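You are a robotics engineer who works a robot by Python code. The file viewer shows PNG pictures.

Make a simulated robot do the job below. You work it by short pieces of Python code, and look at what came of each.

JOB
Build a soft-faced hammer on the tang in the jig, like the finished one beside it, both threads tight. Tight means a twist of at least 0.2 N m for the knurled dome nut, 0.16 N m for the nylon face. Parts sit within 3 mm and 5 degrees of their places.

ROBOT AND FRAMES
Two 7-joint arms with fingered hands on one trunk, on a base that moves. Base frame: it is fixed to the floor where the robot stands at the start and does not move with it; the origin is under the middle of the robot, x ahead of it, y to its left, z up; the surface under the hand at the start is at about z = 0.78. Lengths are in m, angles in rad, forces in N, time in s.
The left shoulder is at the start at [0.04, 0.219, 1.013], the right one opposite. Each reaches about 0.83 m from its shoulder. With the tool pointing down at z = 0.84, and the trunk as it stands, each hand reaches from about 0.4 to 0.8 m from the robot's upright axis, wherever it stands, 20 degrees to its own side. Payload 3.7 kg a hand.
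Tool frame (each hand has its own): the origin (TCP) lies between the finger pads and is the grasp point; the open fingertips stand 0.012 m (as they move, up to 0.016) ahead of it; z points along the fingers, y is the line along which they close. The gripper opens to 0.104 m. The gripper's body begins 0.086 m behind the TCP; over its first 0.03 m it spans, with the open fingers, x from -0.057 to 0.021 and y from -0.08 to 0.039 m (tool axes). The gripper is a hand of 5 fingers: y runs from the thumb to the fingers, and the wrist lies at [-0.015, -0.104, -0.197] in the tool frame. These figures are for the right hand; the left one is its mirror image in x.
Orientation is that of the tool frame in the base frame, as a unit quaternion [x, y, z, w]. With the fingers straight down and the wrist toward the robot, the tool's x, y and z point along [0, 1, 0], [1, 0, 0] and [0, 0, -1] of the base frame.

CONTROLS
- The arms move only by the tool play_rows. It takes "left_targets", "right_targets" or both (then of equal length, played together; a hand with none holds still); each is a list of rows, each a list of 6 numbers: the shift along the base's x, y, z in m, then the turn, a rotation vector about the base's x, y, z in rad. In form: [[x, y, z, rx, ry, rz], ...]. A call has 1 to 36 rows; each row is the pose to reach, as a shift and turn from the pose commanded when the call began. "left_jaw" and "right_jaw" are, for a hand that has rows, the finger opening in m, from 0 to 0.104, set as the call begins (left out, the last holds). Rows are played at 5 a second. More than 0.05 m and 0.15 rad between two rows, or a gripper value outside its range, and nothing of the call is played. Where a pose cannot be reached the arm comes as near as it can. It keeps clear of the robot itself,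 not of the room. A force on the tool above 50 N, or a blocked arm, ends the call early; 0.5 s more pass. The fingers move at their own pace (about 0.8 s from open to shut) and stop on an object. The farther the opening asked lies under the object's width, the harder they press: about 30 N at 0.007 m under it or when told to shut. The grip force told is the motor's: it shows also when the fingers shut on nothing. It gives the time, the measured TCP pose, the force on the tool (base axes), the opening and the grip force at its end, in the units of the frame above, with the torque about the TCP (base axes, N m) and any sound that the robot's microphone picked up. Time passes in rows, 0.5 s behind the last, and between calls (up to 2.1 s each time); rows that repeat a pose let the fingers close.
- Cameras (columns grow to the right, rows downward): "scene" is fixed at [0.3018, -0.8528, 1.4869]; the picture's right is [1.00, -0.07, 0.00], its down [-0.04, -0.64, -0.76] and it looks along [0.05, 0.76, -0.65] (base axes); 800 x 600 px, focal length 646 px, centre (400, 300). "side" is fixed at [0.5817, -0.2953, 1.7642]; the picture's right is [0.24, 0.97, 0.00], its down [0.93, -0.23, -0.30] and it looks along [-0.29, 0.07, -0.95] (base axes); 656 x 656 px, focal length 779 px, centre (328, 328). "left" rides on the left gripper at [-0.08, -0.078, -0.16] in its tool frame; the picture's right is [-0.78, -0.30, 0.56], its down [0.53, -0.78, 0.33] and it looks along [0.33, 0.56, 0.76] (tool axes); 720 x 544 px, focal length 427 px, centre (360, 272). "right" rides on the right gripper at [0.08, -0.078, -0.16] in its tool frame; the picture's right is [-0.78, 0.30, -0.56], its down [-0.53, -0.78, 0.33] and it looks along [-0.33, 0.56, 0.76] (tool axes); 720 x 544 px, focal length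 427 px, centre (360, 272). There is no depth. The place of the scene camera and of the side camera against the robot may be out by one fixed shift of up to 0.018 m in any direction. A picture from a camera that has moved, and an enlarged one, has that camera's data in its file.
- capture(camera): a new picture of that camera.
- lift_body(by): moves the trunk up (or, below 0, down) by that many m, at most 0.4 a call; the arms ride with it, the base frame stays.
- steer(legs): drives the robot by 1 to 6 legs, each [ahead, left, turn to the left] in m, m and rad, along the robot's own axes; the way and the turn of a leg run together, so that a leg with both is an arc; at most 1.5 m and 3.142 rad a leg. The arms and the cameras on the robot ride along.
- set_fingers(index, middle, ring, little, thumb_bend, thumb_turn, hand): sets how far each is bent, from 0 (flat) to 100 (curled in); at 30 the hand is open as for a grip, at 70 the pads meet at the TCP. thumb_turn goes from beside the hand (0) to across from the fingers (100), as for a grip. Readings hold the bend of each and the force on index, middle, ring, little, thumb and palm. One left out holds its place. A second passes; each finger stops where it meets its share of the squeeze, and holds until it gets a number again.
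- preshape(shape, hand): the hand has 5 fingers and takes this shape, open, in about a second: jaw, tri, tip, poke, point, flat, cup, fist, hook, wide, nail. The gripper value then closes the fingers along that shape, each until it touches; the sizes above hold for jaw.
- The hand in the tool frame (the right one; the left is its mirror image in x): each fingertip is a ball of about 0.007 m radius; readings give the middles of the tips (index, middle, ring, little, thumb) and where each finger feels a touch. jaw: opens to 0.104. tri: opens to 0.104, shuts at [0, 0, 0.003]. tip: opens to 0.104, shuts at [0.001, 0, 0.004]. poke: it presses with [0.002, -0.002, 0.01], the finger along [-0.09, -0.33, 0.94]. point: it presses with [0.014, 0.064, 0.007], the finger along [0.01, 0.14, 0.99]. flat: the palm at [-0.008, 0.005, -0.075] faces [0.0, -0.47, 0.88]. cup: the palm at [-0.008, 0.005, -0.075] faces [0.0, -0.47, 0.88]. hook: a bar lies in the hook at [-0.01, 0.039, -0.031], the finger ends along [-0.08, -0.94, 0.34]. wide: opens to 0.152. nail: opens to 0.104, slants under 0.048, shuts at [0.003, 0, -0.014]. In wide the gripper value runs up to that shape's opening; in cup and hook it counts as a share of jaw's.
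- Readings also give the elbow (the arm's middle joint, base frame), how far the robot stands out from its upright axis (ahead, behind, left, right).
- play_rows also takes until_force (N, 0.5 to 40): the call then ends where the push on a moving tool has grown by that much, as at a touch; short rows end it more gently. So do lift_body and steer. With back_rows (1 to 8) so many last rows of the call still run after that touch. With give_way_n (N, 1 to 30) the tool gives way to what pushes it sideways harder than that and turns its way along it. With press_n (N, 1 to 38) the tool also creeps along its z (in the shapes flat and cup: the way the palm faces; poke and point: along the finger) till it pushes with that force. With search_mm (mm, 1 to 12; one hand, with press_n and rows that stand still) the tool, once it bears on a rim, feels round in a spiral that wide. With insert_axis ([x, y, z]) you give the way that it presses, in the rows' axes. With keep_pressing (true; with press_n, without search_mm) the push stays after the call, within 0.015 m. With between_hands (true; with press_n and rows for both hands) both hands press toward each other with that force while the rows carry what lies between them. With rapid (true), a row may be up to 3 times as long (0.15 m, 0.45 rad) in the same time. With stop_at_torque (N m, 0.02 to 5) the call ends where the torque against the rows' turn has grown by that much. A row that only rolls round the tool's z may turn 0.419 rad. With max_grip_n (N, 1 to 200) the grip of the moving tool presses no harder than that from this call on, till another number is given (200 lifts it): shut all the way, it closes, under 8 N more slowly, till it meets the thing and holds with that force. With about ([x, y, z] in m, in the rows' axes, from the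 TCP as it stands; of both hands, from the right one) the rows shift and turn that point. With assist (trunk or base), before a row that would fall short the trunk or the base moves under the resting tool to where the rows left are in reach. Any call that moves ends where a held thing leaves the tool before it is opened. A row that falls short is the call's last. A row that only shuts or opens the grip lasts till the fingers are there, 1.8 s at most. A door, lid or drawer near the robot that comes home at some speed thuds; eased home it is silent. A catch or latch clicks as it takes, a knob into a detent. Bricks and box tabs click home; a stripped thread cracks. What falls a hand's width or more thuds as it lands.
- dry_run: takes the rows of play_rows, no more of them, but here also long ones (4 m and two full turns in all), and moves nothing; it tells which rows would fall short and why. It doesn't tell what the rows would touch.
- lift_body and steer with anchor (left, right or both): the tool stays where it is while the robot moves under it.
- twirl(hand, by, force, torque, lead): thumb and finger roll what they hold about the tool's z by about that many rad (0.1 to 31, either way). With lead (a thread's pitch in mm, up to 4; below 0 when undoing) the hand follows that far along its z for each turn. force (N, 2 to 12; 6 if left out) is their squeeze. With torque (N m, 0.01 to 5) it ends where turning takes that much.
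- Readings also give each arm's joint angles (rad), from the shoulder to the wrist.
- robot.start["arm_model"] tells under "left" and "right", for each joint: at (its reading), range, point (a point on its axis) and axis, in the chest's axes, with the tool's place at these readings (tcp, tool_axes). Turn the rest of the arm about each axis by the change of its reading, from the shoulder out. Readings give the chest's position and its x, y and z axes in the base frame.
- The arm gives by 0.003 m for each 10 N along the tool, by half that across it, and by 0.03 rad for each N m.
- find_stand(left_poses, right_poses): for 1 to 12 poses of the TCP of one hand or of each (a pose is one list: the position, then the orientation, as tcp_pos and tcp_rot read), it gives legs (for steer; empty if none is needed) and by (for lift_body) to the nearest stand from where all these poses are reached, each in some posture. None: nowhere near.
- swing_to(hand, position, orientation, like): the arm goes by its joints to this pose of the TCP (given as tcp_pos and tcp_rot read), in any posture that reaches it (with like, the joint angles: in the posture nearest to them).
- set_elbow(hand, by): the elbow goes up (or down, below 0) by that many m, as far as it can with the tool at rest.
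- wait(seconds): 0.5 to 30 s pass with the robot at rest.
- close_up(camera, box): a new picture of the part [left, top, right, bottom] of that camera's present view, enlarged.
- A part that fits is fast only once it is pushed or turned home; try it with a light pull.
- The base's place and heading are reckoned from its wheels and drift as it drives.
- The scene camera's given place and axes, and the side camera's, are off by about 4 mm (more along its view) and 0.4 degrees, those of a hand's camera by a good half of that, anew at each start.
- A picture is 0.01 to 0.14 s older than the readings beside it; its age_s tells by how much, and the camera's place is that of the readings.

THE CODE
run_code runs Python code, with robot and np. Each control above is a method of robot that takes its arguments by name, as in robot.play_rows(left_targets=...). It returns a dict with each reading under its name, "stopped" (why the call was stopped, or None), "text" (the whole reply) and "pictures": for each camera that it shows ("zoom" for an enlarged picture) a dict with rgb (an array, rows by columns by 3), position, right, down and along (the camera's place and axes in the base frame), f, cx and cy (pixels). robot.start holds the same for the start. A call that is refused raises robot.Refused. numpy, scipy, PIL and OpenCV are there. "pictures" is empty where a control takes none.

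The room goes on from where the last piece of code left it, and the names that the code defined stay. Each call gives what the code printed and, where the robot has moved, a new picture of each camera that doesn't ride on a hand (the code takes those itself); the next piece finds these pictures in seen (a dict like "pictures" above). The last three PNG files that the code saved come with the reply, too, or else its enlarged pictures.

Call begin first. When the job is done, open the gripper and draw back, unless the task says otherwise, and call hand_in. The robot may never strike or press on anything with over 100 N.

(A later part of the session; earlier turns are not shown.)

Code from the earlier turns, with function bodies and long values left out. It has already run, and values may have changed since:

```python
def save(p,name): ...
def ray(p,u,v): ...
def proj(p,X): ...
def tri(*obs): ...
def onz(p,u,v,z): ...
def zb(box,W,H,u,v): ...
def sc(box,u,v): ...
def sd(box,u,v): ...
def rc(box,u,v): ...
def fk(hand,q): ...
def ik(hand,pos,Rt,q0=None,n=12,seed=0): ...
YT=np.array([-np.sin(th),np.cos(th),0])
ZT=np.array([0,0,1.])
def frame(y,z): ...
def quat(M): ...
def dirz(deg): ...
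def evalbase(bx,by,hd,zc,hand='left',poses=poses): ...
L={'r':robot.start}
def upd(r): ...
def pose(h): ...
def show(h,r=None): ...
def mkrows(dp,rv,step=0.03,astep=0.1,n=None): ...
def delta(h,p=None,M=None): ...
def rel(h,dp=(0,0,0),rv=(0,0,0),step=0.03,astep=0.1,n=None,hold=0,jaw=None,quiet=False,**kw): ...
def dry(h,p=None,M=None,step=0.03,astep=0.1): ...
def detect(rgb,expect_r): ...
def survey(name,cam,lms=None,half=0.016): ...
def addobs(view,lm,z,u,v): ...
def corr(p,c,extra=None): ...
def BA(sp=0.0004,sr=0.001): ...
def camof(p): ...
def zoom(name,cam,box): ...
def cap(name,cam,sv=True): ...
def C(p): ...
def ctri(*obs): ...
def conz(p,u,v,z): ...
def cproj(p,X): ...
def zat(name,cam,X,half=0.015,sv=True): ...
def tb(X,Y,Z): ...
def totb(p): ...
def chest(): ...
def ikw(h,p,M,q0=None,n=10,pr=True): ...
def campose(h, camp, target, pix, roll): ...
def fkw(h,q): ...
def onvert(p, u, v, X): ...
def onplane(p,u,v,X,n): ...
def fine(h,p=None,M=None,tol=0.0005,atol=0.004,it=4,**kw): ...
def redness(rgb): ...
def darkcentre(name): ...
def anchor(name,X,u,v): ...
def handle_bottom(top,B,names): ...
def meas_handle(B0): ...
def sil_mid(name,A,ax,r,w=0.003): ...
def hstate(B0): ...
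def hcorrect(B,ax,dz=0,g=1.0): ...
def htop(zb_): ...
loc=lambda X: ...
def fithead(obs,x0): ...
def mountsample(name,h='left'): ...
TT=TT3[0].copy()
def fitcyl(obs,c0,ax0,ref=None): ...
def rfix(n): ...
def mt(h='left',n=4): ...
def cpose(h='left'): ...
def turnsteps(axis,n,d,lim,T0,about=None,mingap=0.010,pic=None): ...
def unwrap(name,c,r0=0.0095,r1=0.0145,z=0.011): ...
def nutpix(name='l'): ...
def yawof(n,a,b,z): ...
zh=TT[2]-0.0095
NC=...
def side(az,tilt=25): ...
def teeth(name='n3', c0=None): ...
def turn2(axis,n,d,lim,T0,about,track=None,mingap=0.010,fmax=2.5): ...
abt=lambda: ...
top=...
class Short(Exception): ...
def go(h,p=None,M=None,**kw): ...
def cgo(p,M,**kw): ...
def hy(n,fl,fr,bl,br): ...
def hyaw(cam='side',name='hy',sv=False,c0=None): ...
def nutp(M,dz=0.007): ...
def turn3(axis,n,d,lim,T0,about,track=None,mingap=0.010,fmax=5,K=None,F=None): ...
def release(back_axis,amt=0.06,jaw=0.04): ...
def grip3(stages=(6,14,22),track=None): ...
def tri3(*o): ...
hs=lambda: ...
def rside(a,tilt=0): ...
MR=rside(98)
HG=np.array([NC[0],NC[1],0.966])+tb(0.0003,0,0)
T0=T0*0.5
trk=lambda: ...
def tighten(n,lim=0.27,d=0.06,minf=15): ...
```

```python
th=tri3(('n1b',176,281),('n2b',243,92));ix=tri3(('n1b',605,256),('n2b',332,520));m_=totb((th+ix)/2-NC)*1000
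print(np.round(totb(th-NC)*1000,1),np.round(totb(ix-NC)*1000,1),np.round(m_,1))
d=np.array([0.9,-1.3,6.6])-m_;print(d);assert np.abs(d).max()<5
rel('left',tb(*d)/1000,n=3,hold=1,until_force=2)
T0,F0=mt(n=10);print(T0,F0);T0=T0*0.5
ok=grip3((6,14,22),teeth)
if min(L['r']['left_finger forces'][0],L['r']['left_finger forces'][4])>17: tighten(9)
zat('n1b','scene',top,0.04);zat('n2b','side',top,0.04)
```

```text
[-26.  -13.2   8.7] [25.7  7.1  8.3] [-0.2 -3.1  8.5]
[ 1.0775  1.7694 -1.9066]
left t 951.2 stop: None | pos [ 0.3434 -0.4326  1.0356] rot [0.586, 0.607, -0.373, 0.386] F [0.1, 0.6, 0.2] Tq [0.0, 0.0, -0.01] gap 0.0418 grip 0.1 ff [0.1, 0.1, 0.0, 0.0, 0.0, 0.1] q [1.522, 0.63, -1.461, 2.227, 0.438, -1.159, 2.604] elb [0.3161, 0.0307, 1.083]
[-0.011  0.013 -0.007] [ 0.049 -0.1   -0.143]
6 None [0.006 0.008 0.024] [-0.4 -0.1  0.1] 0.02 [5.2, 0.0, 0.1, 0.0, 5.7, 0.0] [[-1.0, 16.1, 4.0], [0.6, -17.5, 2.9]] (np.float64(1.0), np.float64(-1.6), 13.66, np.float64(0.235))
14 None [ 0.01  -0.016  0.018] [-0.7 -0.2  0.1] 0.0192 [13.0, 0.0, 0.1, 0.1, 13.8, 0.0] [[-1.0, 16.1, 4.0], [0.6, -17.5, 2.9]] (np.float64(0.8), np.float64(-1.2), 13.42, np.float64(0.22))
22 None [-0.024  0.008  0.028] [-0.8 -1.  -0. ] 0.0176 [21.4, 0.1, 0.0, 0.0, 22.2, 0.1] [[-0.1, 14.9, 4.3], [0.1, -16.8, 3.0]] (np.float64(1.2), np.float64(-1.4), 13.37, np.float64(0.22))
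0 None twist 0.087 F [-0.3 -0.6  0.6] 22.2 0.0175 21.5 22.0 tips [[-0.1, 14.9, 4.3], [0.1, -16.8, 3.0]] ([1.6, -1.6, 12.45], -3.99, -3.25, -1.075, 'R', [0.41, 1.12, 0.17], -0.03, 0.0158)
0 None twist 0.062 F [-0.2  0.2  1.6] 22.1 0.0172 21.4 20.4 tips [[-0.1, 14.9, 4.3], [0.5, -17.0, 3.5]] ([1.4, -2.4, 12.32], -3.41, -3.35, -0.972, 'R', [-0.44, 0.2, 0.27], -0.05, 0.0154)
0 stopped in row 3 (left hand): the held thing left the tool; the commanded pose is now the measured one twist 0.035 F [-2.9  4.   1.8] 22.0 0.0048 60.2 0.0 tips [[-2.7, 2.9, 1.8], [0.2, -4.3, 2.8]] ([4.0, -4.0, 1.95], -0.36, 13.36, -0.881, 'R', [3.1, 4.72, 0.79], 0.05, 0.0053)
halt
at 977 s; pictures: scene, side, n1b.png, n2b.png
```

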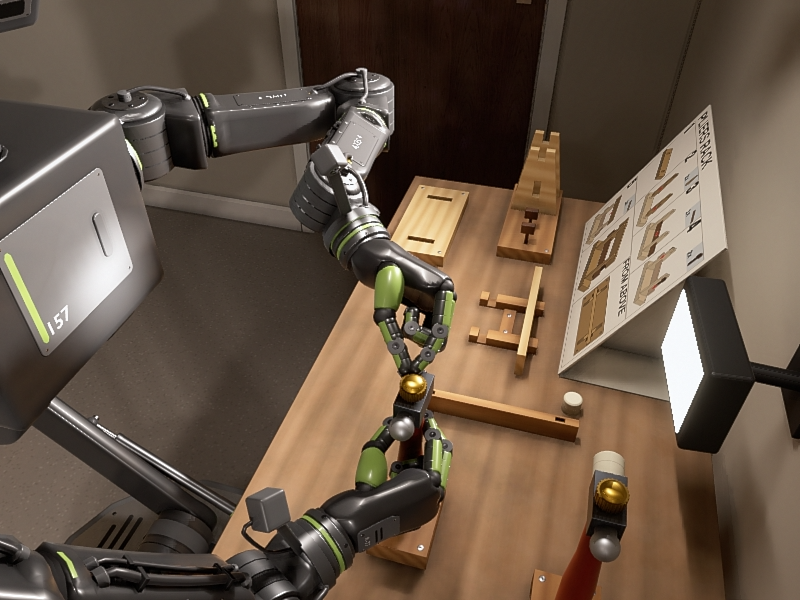

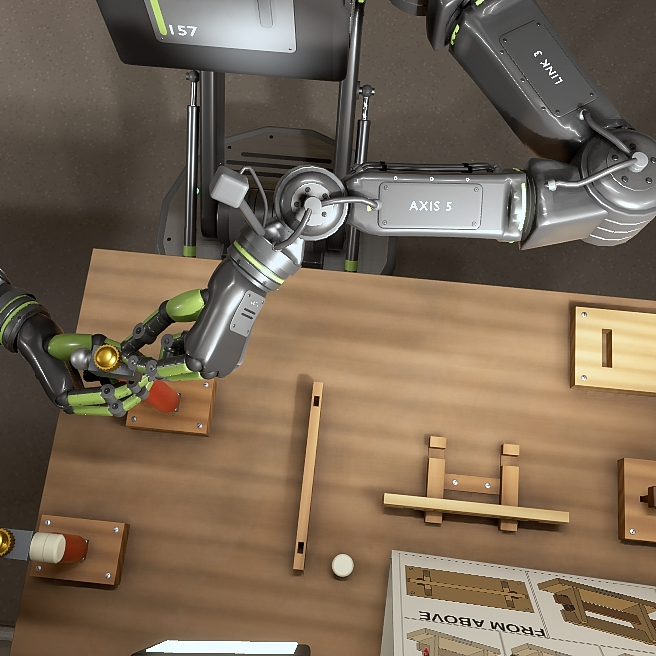

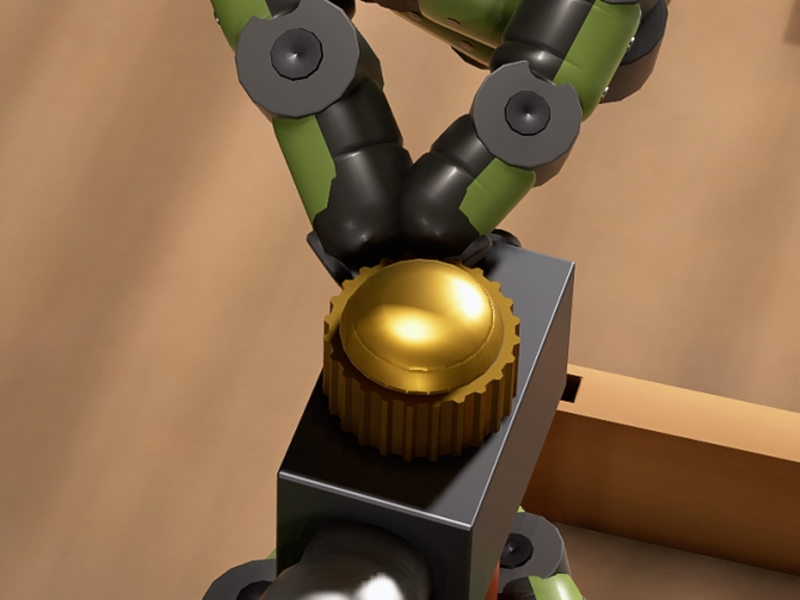

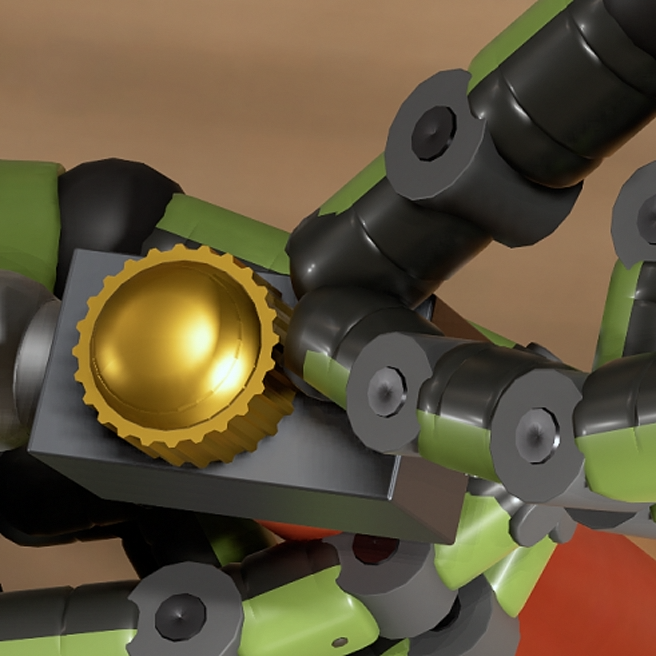

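```python
print(L['r']['text'][:600])
rel('left',tb(-0.001,0.004,0.001),hold=3,n=3,jaw=0.0,max_grip_n=4)
rel('left',tb(-0.002,0.018,0.012),hold=1,n=4,jaw=0.01)
show('right')
rel('right',hold=6,n=1,jaw=0.0,max_grip_n=3)
zat('n1b','scene',top,0.05);zat('n2b','side',top,0.05);zat('n3b','right',HG+[0,0,0.02],0.06)
```

```text
clock: 976.8
left_tcp_pos: [0.344, -0.4288, 1.0361]
left_tcp_rot: [0.636, 0.554, -0.404, 0.355]
left_contact_force: [-1.5, 5.1, 2.3]
left_mean force: [-1.02, 5.02, 2.28]
left_ft_torque: [-0.07, 0.01, 0.03]
left_finger_gap: 0.0048
left_grip_force: 22.0
left_shape: tip
left_bend: [72.0, 100.0, 100.0, 100.0, 70.0, 100.0]
left_finger forces: [60.2, 0.0, 0.1, 0.0, 0.0, 0.0]
left_fingertips: [[-0.0027, 0.0029, 0.0018], [0.0077, -0.0028, -0.059], [0.0251, -0.0044, -0.0645], [0.0369, -0.005, -0.07], [0.0002, -0.0043, 0.0028]]
left_touch: [[-0.0035, 0.0036, 0.0081], -, -, -, -]
left_joint angles: [1.52
left t 978.5 stop: None | pos [ 0.344  -0.4275  1.0387] rot [0.636, 0.554, -0.403, 0.354] F [-0.2, 0.0, 1.4] Tq [-0.02, -0.01, 0.01] gap 0.0003 grip 3.3 ff [0.0, 0.0, 0.1, 0.0, 0.0, 0.0] q [1.525, 0.728, -1.459, 2.176, 0.553, -0.878, 2.435] elb [0.3088, 0.0599, 1.0829]
left t 980.2 stop: None | pos [ 0.3493 -0.4081  1.0487] rot [0.636, 0.554, -0.403, 0.354] F [-0.1, -0.4, 0.5] Tq [0.0, 0.05, 0.0] gap 0.0094 grip 0.0 ff [0.1, 0.0, 0.0, 0.0, 0.0, 0.1] q [1.552, 0.789, -1.445, 2.197, 0.62, -0.852, 2.395] elb [0.2995, 0.0812, 1.089]
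right t 980.2 stop: None | pos [ 0.3436 -0.4288  0.9679] rot [0.548, 0.447, 0.548, -0.447] F [1.3, 5.3, 1.7] Tq [-0.02, 0.06, 0.02] gap 0.0054 grip 14.1 ff [10.4, 2.0, 0.0, 0.0, 10.5, 0.0] q [-1.157, 2.564, 0.452, 1.866, 1.667, 0.923, 1.623] elb [0.0467, -0.697, 1.1838]
right t 982.1 stop: None | pos [ 0.3439 -0.4305  0.9675] rot [0.548, 0.447, 0.549, -0.446] F [2.1, 3.3, 0.1] Tq [0.0, 0.02, 0.03] gap 0.0044 grip 3.3 ff [3.5, 0.1, 0.1, 0.0, 1.8, 0.0] q [-1.157, 2.562, 0.45, 1.866, 1.665, 0.925, 1.623] elb [0.0434, -0.6947, 1.1837]
at 982 s; pictures: scene, side, n1b.png, n2b.png, n3b.png
```

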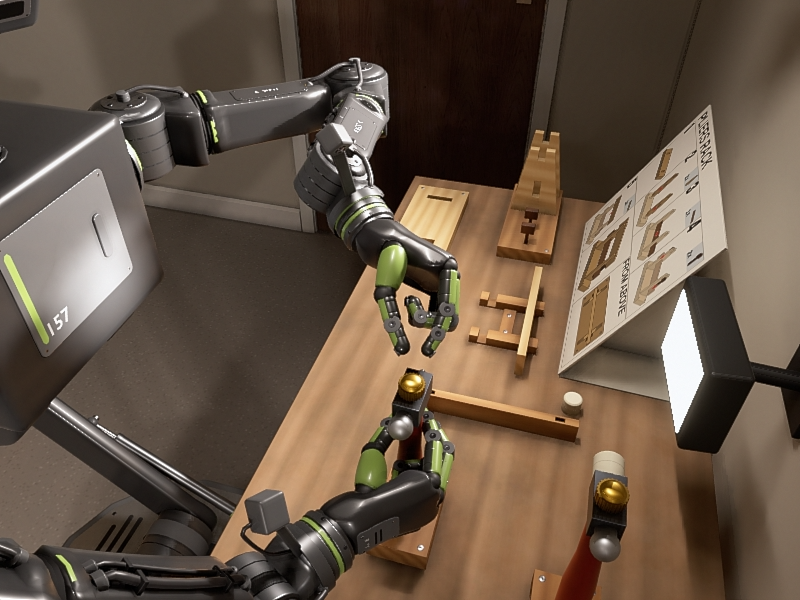

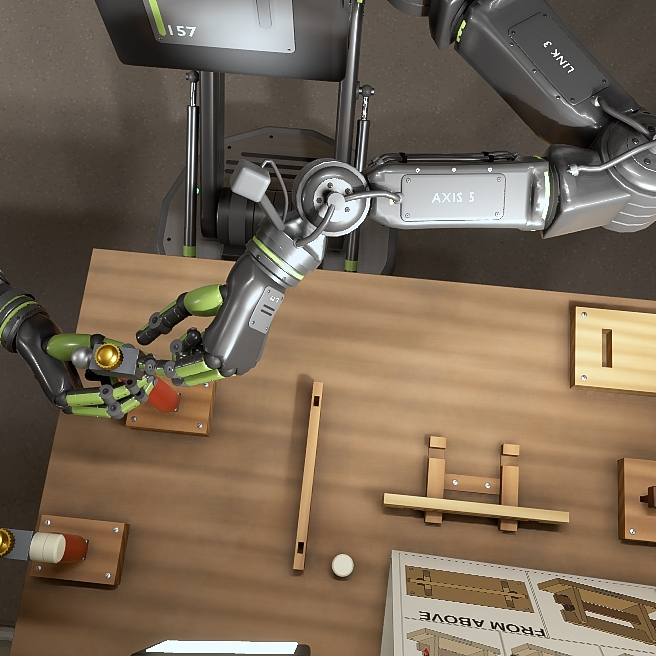

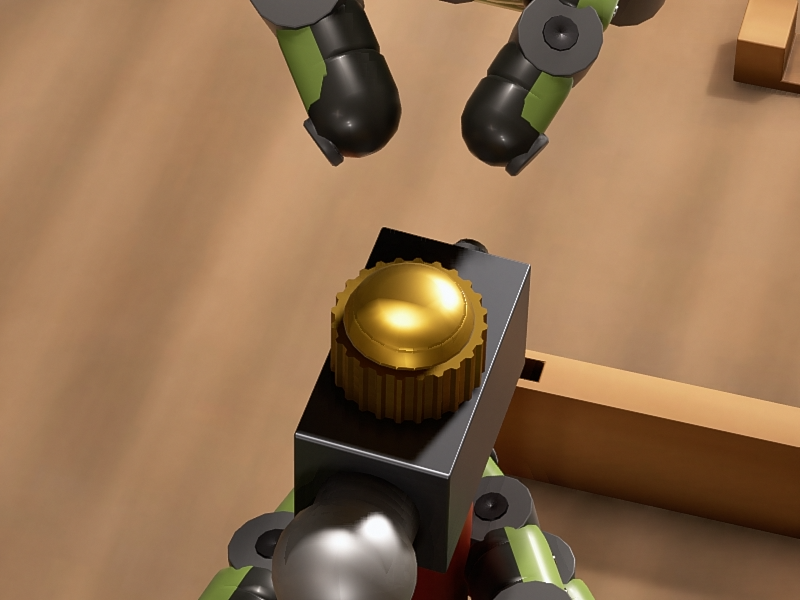

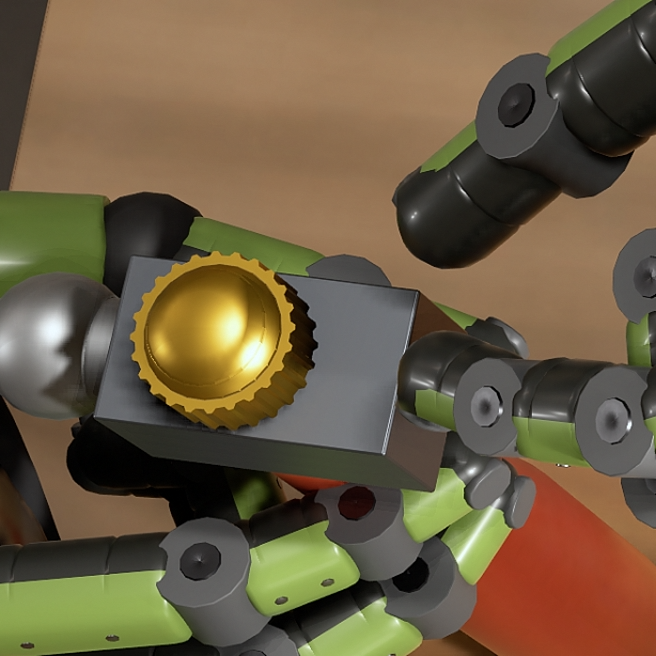

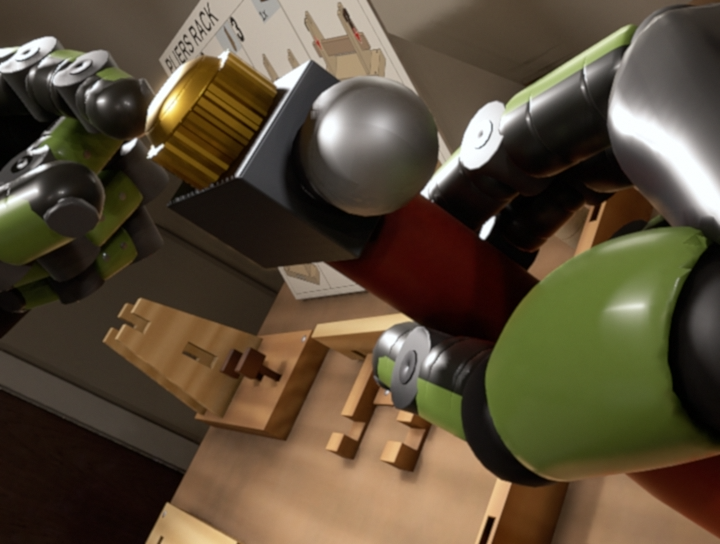

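```python
for j in (0.010,0.015,0.020,0.026,0.04):
    r=rel('right',hold=4,n=1,jaw=j,quiet=True)
    z=zat('n2b','side',top,0.05,sv=False);im=np.asarray(z['rgb']).astype(float);m=(im[...,0]>150)&(im[...,1]>0.7*im[...,0])&(im[...,2]<0.4*im[...,1])&(im[...,1]<0.92*im[...,0]);v,u=np.nonzero(m)
    print(j,r['stopped'],r['right_contact_force'],r['right_finger_gap'],r['right_finger forces'],np.round(totb(conz('n2b',(np.percentile(u,1)+np.percentile(u,99))/2,(np.percentile(v,1)+np.percentile(v,99))/2,zh+0.011)-NC)*1000,1),[r[k] for k in r if 'sound' in k or 'heard' in k])
zat('n1b','scene',top,0.05);zat('n2b','side',top,0.05);zat('n3b','right',HG+[0,0,0.02],0.06)
```

```text
0.01 None [-0.8, 0.8, -0.1] 0.0095 [0.7, 0.1, 0.0, 0.1, 0.5, 0.0] [  4.2 -12.8  11. ] []
0.015 None [-0.6, 0.7, 0.2] 0.013 [0.0, 0.0, 0.1, 0.0, 0.3, 0.0] [  1.  -11.7  11. ] []
0.02 None [0.3, -0.3, 0.3] 0.0193 [0.0, 0.2, 0.1, 0.0, 0.3, 0.1] [ 0.6  0.1 11. ] []
0.026 None [-0.2, -0.4, 0.1] 0.0251 [0.0, 0.0, 0.1, 0.1, 0.0, 0.1] [ 0.2  0.2 11. ] []
0.04 None [-0.7, -0.1, 0.1] 0.0381 [0.0, 0.0, 0.1, 0.1, 0.0, 0.0] [ 0.2  0.2 11. ] []
at 990 s; pictures: scene, side, n1b.png, n2b.png, n3b.png
```

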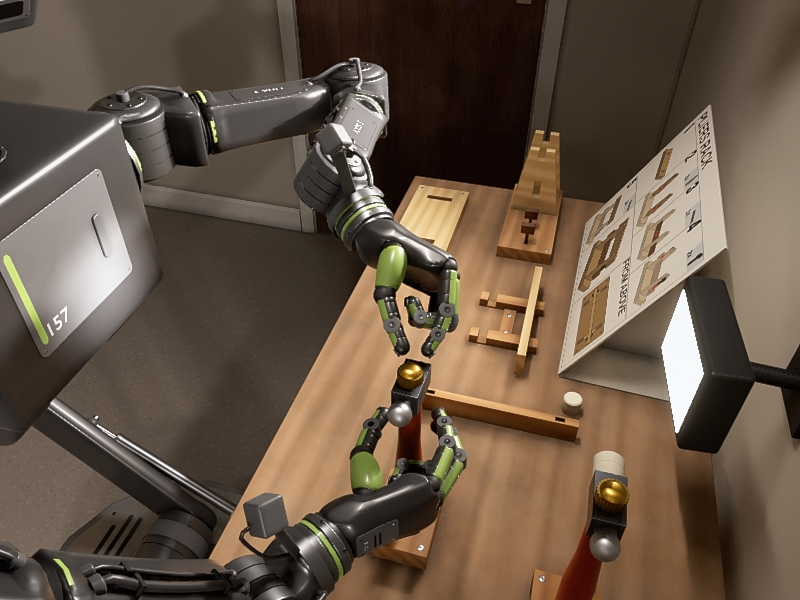

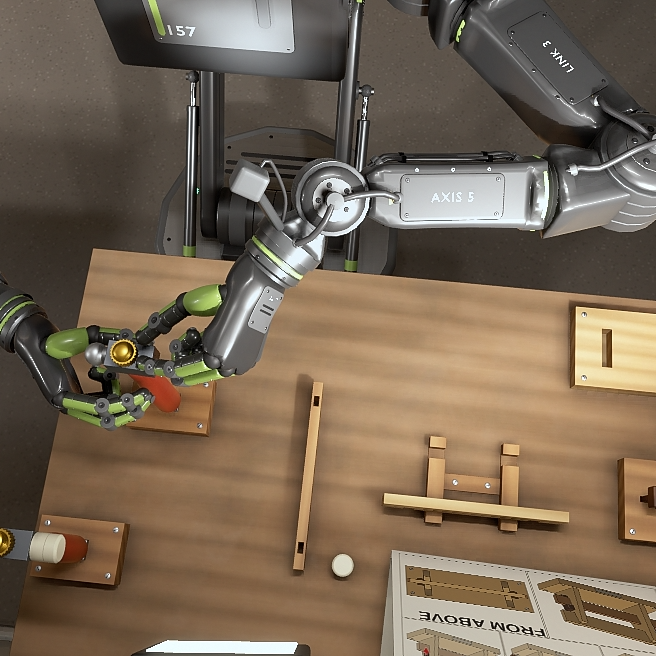

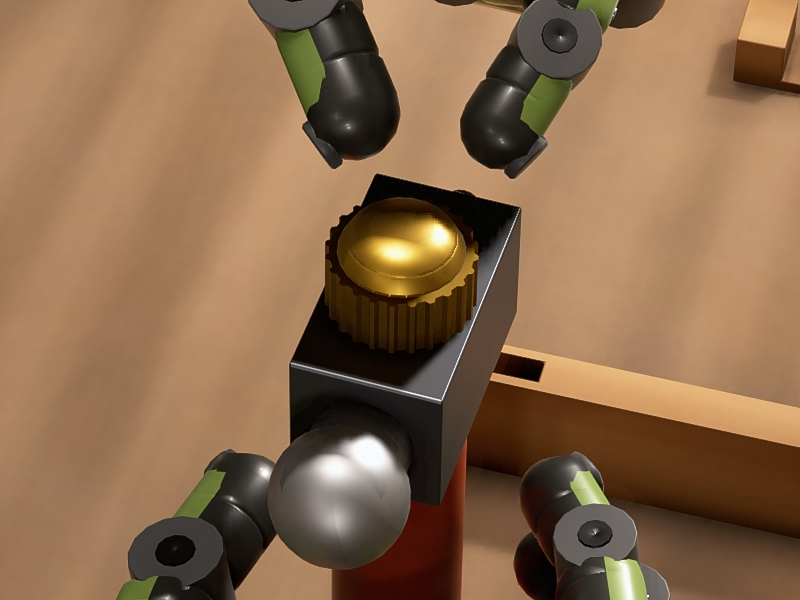

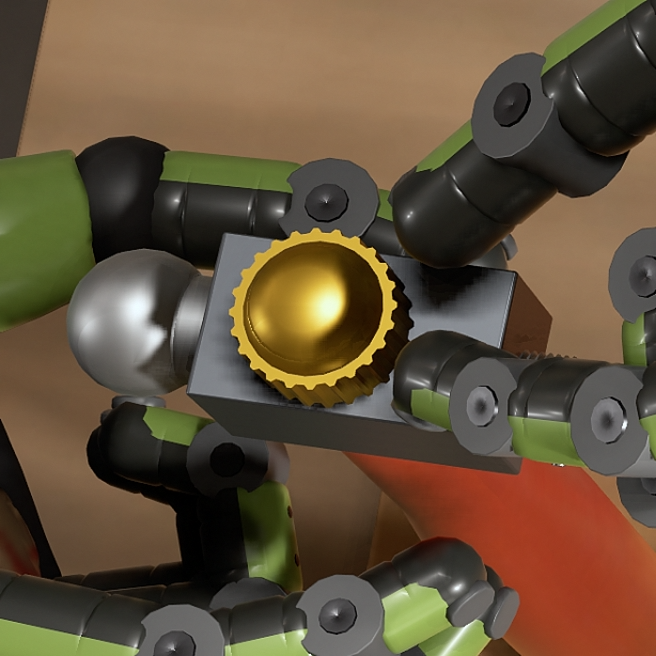

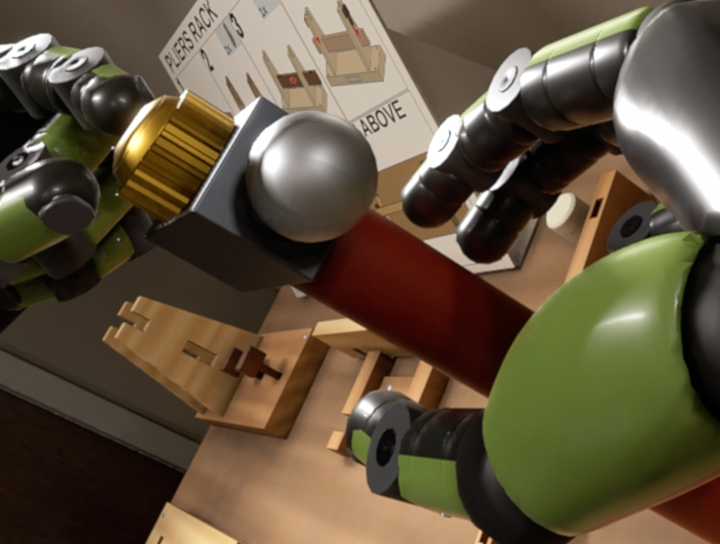

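```python
rel('right',hold=3,n=1,jaw=0.05,quiet=True)
go('right',HG-MR[:,2]*0.085,MR,step=0.008,until_force=3)
go('right',HG-MR[:,2]*0.16+tb(-0.05,0,0.03),MR,step=0.02)
rel('left',tb(0,0.01,0.01),hold=3,n=2,jaw=0.04,quiet=True)
print(teeth(),hyaw('side'),hyaw('scene'),L['r']['chest position'])
zat('n2b','side',top,0.04);zat('base','scene',np.array([TT[0],TT[1],0.811])-YT*0.006,0.016)
```

```text
right t 995.5 stop: None | pos [ 0.323  -0.518   0.9653] rot [0.548, 0.445, 0.549, -0.447] F [0.3, -0.8, -0.5] Tq [-0.01, 0.0, -0.02] gap 0.0474 grip 0.0 ff [0.0, 0.0, 0.0, 0.1, 0.0, 0.0] q [-1.11, 2.407, 0.332, 1.758, 1.379, 0.99, 1.866] elb [0.0023, -0.7236, 1.1785]
right t 997.0 stop: None | pos [ 0.263  -0.5747  0.9962] rot [0.548, 0.445, 0.55, -0.447] F [0.1, 0.0, 0.3] Tq [0.03, 0.01, -0.01] gap 0.0474 grip 0.0 ff [0.0, 0.1, 0.1, 0.1, 0.0, 0.1] q [-0.855, 2.244, 0.089, 1.827, 1.176, 1.054, 2.009] elb [-0.0672, -0.7419, 1.2081]
(np.float64(0.2), np.float64(0.4), 8.57, np.float64(0.291)) ([0.36, 0.41, -2.04], 18.4) ([0.48, 0.1, -1.94], 15.5) [-0.1034, -0.2361, 1.0919]
at 999 s; pictures: scene, side, n2b.png, base.png
```

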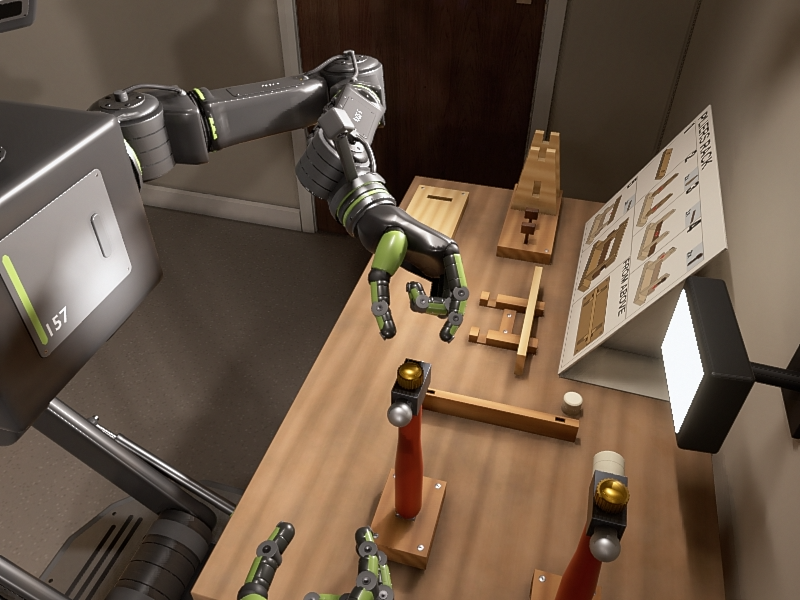

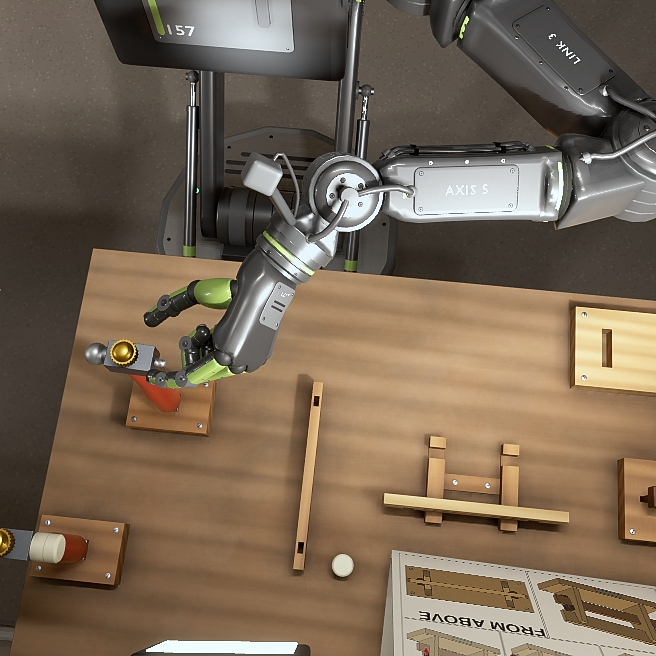

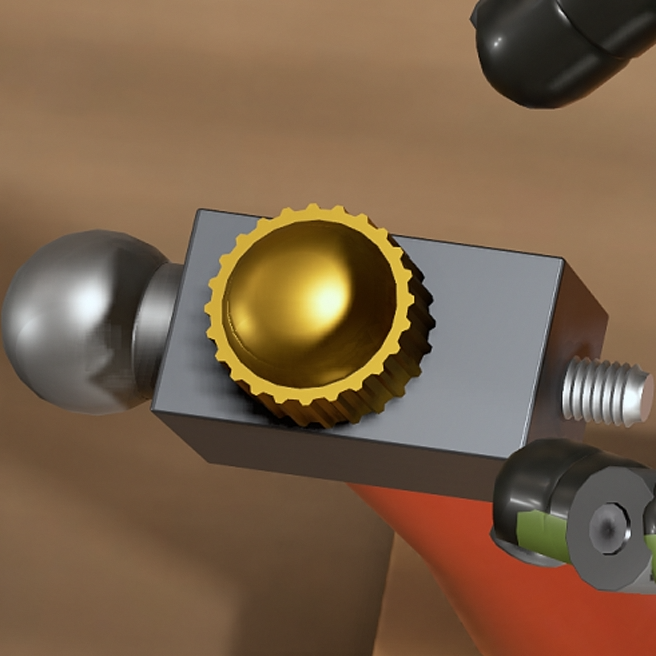

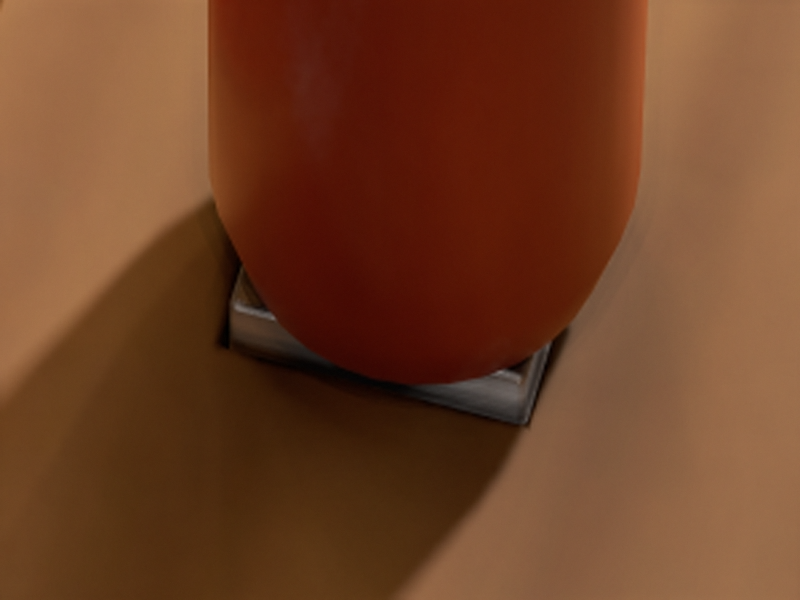

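```python
print(yawof('base',(232,306),(521,381),0.8115))
M=side(1,60);p=NC+[0,0,-0.0135]-M@[0,0,0.0033]+tb(0.001,0.001,0)
rel('left',[0,0,0.025],quiet=True)
go('left',p-M[:,2]*0.07,M)
upd(robot.preshape(shape='tri',hand='left'))
rel('left',hold=4,n=1,jaw=0.048,quiet=True)
cgo(p-M[:,2]*0.03,M,step=0.012)
cgo(p,M,step=0.005,until_force=2.5)
zat('n1b','scene',top,0.045);zat('n2b','side',top,0.045)
```

```text
(np.float64(0.17860835593179253), np.float64(0.021457453535706175))
left t 1001.6 stop: None | pos [ 0.3528 -0.4001  1.0766] rot [0.786, 0.562, -0.209, 0.15] F [-0.1, 0.6, 0.0] Tq [0.02, -0.02, -0.04] gap 0.0389 grip 0.0 ff [0.0, 0.0, 0.0, 0.0, 0.0, 0.0] q [1.965, 0.607, -1.553, 1.904, 1.377, -1.114, 1.616] elb [0.3002, 0.0302, 1.1951]
left t 1006.2 stop: None | pos [ 0.3502 -0.4187  1.0434] rot [0.786, 0.562, -0.21, 0.15] F [0.6, 0.4, 0.9] Tq [0.0, 0.03, 0.0] gap 0.0479 grip 0.0 ff [0.0, 0.0, 0.0, 0.1, 0.0, 0.0] q [1.922, 0.564, -1.6, 1.92, 1.281, -1.072, 1.698] elb [0.3043, 0.0157, 1.1869]
  cerr [ 0.   0.2 -0.6] [-0.0006  0.0003 -0.0017]
left t 1008.1 stop: None | pos [ 0.3449 -0.4324  1.0167] rot [0.786, 0.562, -0.21, 0.15] F [0.3, 0.0, -0.5] Tq [-0.01, 0.01, 0.02] gap 0.0479 grip 0.2 ff [0.0, 0.0, 0.0, 0.0, 0.0, 0.0] q [1.871, 0.524, -1.625, 1.927, 1.194, -1.058, 1.763] elb [0.3099, 0.0022, 1.1752]
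  cerr [ 0.7 -1.2  0.7] [-0.0014 -0.0009 -0.0036]
at 1008 s; pictures: scene, side, n1b.png, n2b.png
```

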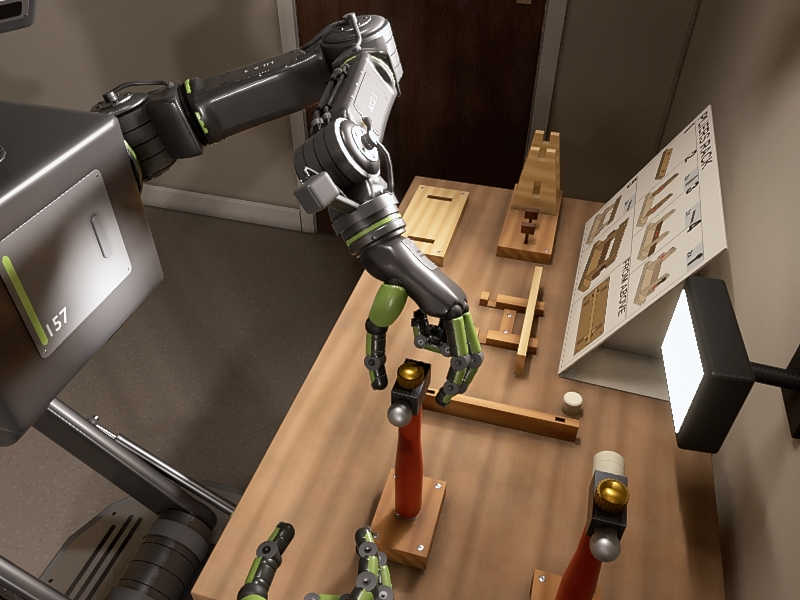

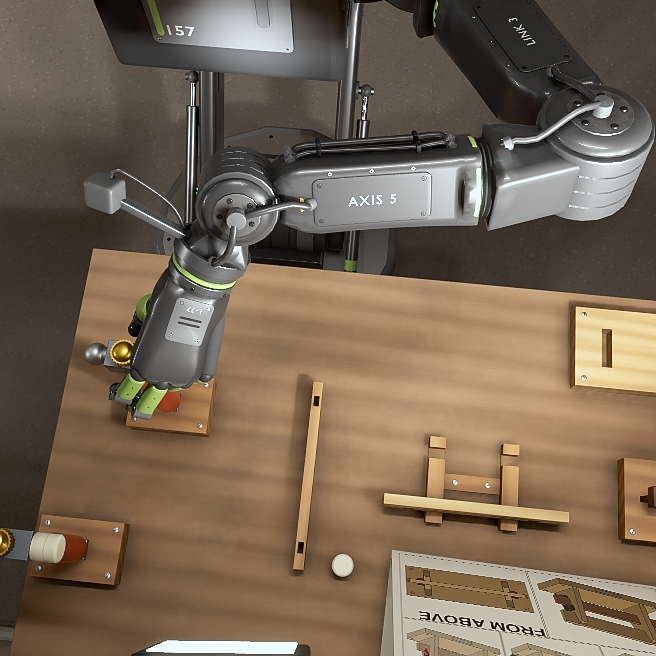

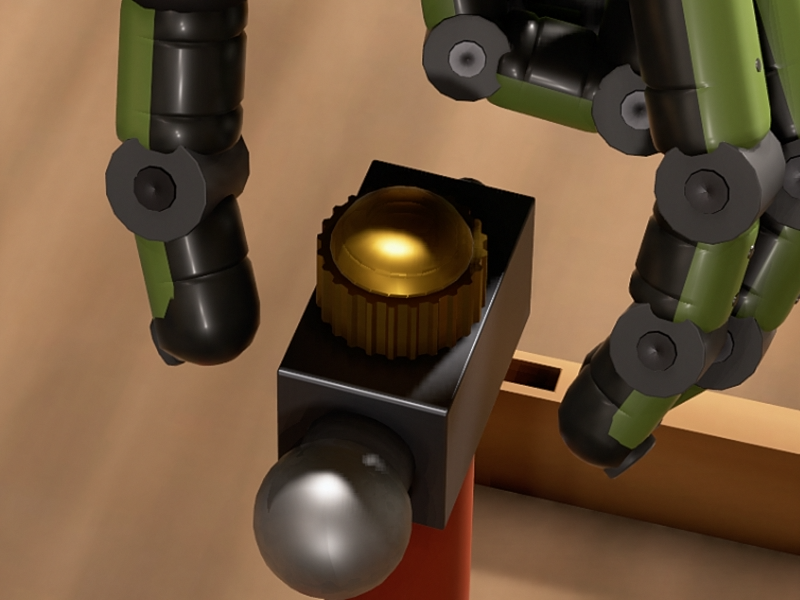

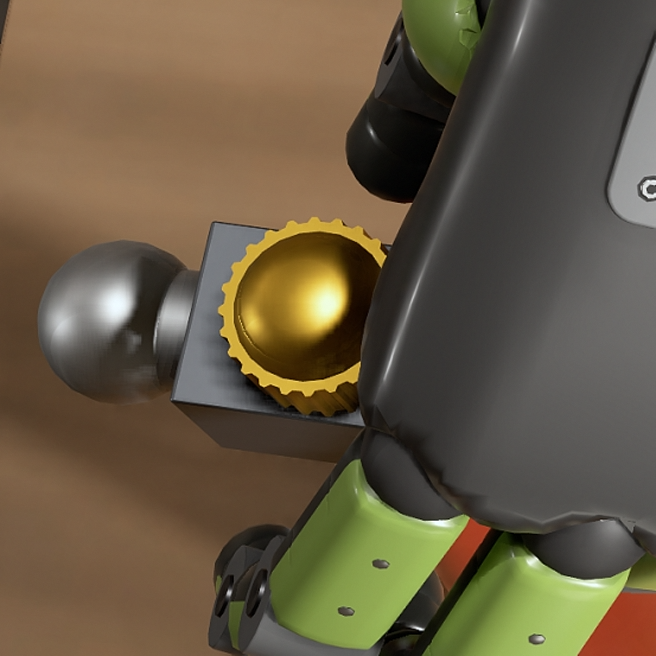

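```python
th=tri3(('n1b',209,315),('n2b',398,151));ix=tri3(('n1b',606,422),('n2b',265,576))
print(np.round(totb(th-NC)*1000,1),np.round(totb(ix-NC)*1000,1))
dx=0.0012-(totb(th-NC)[0]+totb(ix-NC)[0])/2;print(dx);assert abs(dx)<0.003
rel('left',tb(dx,-0.0005,0),n=2,hold=1,until_force=2)
T0,F0=mt(n=6);T0=T0*0.5
ok=grip3((6,14,22),hs)
if ok:
  for i in range(11):
    t,_=turn3(ZT,1,0.025,0.32,T0,abt,hs)
    y=hs()[2]
    if y>4.3 or t>0.3 or np.linalg.norm(L['r']['left_mean force'])>4: break
zat('n1b','scene',top,0.045);zat('n2b','side',top,0.045);zat('base','scene',np.array([TT[0],TT[1],0.811])-YT*0.006,0.016)
```

```text
[-29.7   0.7 -13.6] [ 33.2  -5.6 -10.7]
-0.0005510299170825882
left t 1008.9 stop: None | pos [ 0.345  -0.4321  1.017 ] rot [0.786, 0.562, -0.21, 0.15] F [-0.3, 0.4, 0.2] Tq [-0.05, 0.0, -0.04] gap 0.0479 grip 0.1 ff [0.0, 0.0, 0.1, 0.0, 0.1, 0.0] q [1.871, 0.522, -1.625, 1.927, 1.192, -1.059, 1.765] elb [0.3084, 0.002, 1.1754]
6 None [ 0.008 -0.018  0.008] [0.2 0.2 0.4] 0.0186 [3.3, 3.3, 0.0, 0.1, 6.3, 0.1] [[-9.6, 16.7, 4.3], [0.1, -20.2, 3.0]] [-0.69, 0.04, -3.08]
14 None [ 0.018 -0.028 -0.012] [0.1 0.1 0.1] 0.0188 [7.5, 7.4, 0.0, 0.1, 14.7, 0.0] [[-8.3, 16.8, 3.5], [0.1, -20.2, 3.0]] [-0.2, 0.07, -1.76]
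22 None [-0.027 -0.053 -0.052] [ 0.3 -0.6  0.7] 0.017 [11.7, 11.6, 0.0, 0.1, 22.8, 0.0] [[-8.2, 14.9, 4.2], [0.2, -19.7, 3.1]] [-0.17, 0.63, -1.38]
0 None twist 0.060 F [ 0.5 -0.5  0.8] 22.1 0.017 11.4 22.8 tips [[-8.2, 14.9, 4.2], [0.9, -18.5, 2.2]] [-0.34, 1.29, -1.18]
0 None twist 0.060 F [ 0.4 -0.6  2.5] 21.5 0.017 11.0 23.1 tips [[-8.2, 14.9, 4.2], [0.9, -18.5, 2.2]] [-0.42, 1.44, -0.47]
0 None twist 0.085 F [ 0.5 -0.6  0.8] 21.8 0.0167 10.9 22.5 tips [[-8.2, 14.9, 4.2], [0.9, -18.5, 2.2]] [-0.29, 0.98, 0.91]
0 None twist 0.087 F [ 0.4 -0.3  0.3] 21.9 0.0168 11.7 23.2 tips [[-8.2, 14.9, 4.2], [-0.1, -19.1, 2.8]] [-0.78, 0.53, 1.49]
0 None twist 0.095 F [ 0.7 -0.1 -0.7] 22.5 0.0166 11.3 22.4 tips [[-8.2, 14.9, 4.2], [-0.1, -19.1, 2.8]] [-1.13, 0.68, 3.24]
0 None twist 0.034 F [ 0.1 -0.3 -1.2] 22.1 0.0167 11.9 22.1 tips [[-8.2, 14.9, 4.2], [-1.2, -19.4, 3.1]] [-0.47, 0.89, 7.12]
at 1040 s; pictures: scene, side, n1b.png, n2b.png, base.png
```

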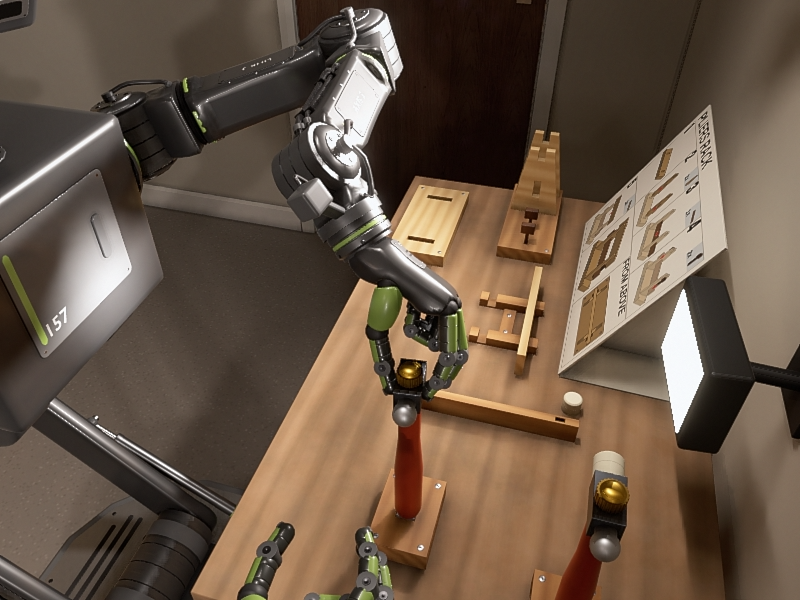

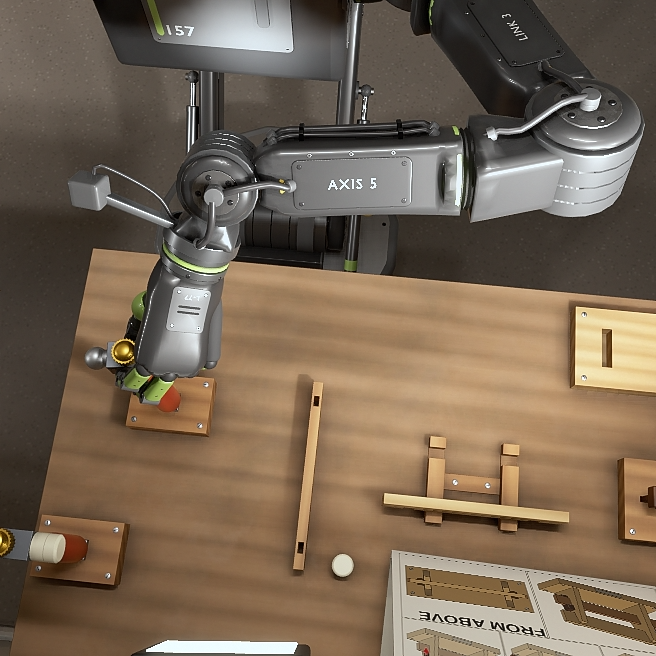

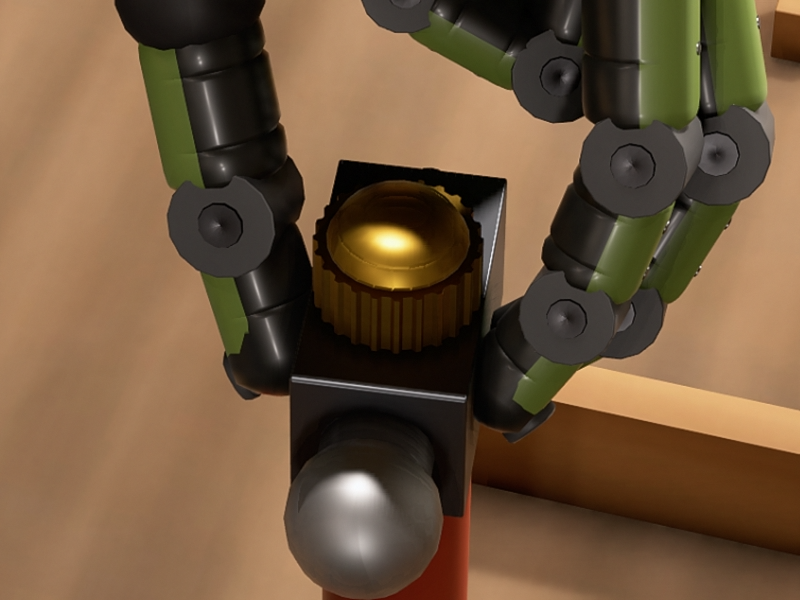

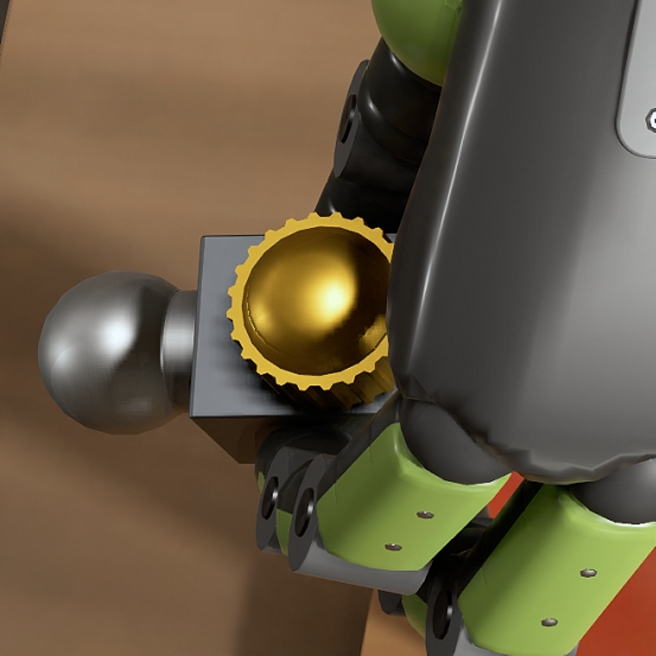

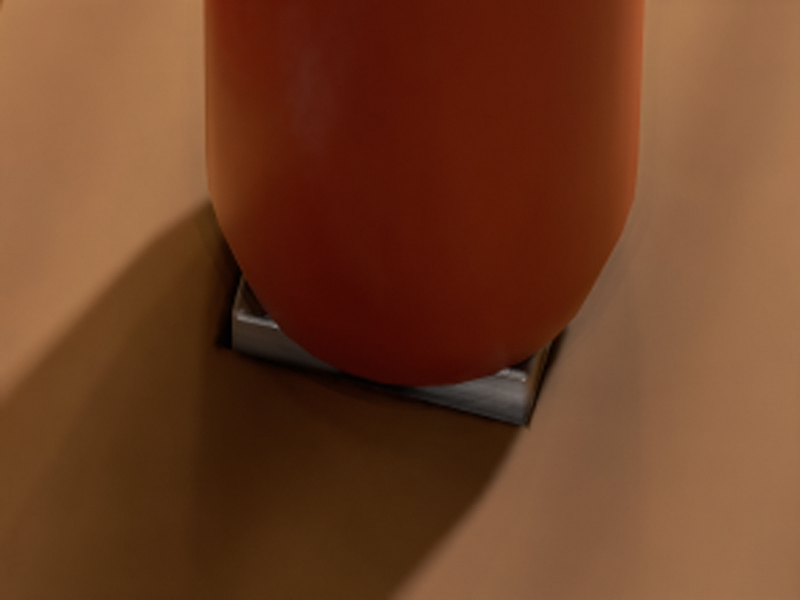

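```python
for i in range(14):
    y=np.mean([hs()[2] for k in range(2)])
    if y<-0.1: break
    t,_=turn3(-ZT,1,0.03 if y>2.0 else 0.01,0.25,T0,abt,hs)
    if t>0.2 or np.linalg.norm(L['r']['left_mean force'])>4: break
zat('n1b','scene',top,0.045);zat('n2b','side',top,0.045);zat('base','scene',np.array([TT[0],TT[1],0.811])-YT*0.006,0.016)
```

```text
0 None twist 0.008 F [ 0.3  0.1 -0.1] 21.5 0.0166 11.4 21.9 tips [[-8.6, 14.6, 4.7], [-1.2, -19.4, 3.1]] [-1.31, 0.6, 6.66]
0 None twist 0.023 F [ 0.  -0.2 -0. ] 21.6 0.0165 12.1 22.6 tips [[-7.1, 15.2, 3.5], [0.6, -20.2, 3.2]] [-0.64, 1.01, 4.52]
0 None twist 0.056 F [ 0.  -0.4  0. ] 22.4 0.0163 11.6 22.7 tips [[-7.1, 15.2, 3.5], [0.6, -20.2, 3.2]] [-0.9, 1.45, 2.28]
0 None twist 0.109 F [-0.1 -0.4 -0.1] 22.0 0.0163 12.2 22.7 tips [[-7.1, 15.2, 3.5], [0.6, -20.2, 3.2]] [-0.3, 1.17, 1.65]
0 None twist 0.094 F [-0.2 -0.5  0.1] 21.8 0.0163 12.3 22.7 tips [[-7.1, 15.2, 3.5], [0.6, -20.2, 3.2]] [0.41, 1.24, 1.5]
0 None twist 0.111 F [-0.2 -0.4 -0.1] 22.1 0.0163 12.5 22.4 tips [[-7.1, 15.2, 3.5], [-0.4, -19.7, 2.8]] [-0.06, 0.88, 1.17]
0 None twist 0.093 F [ 0.1 -0.4  0.4] 22.0 0.0163 12.4 22.5 tips [[-7.1, 15.2, 3.5], [-0.4, -19.7, 2.8]] [-0.65, 0.75, 0.07]
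0 None twist 0.153 F [ 0.4 -0.5  0. ] 22.6 0.0164 12.3 22.7 tips [[-8.9, 14.7, 3.9], [-0.4, -19.7, 2.8]] [-1.07, 0.78, -0.58]
at 1063 s; pictures: scene, side, n1b.png, n2b.png, base.png
```

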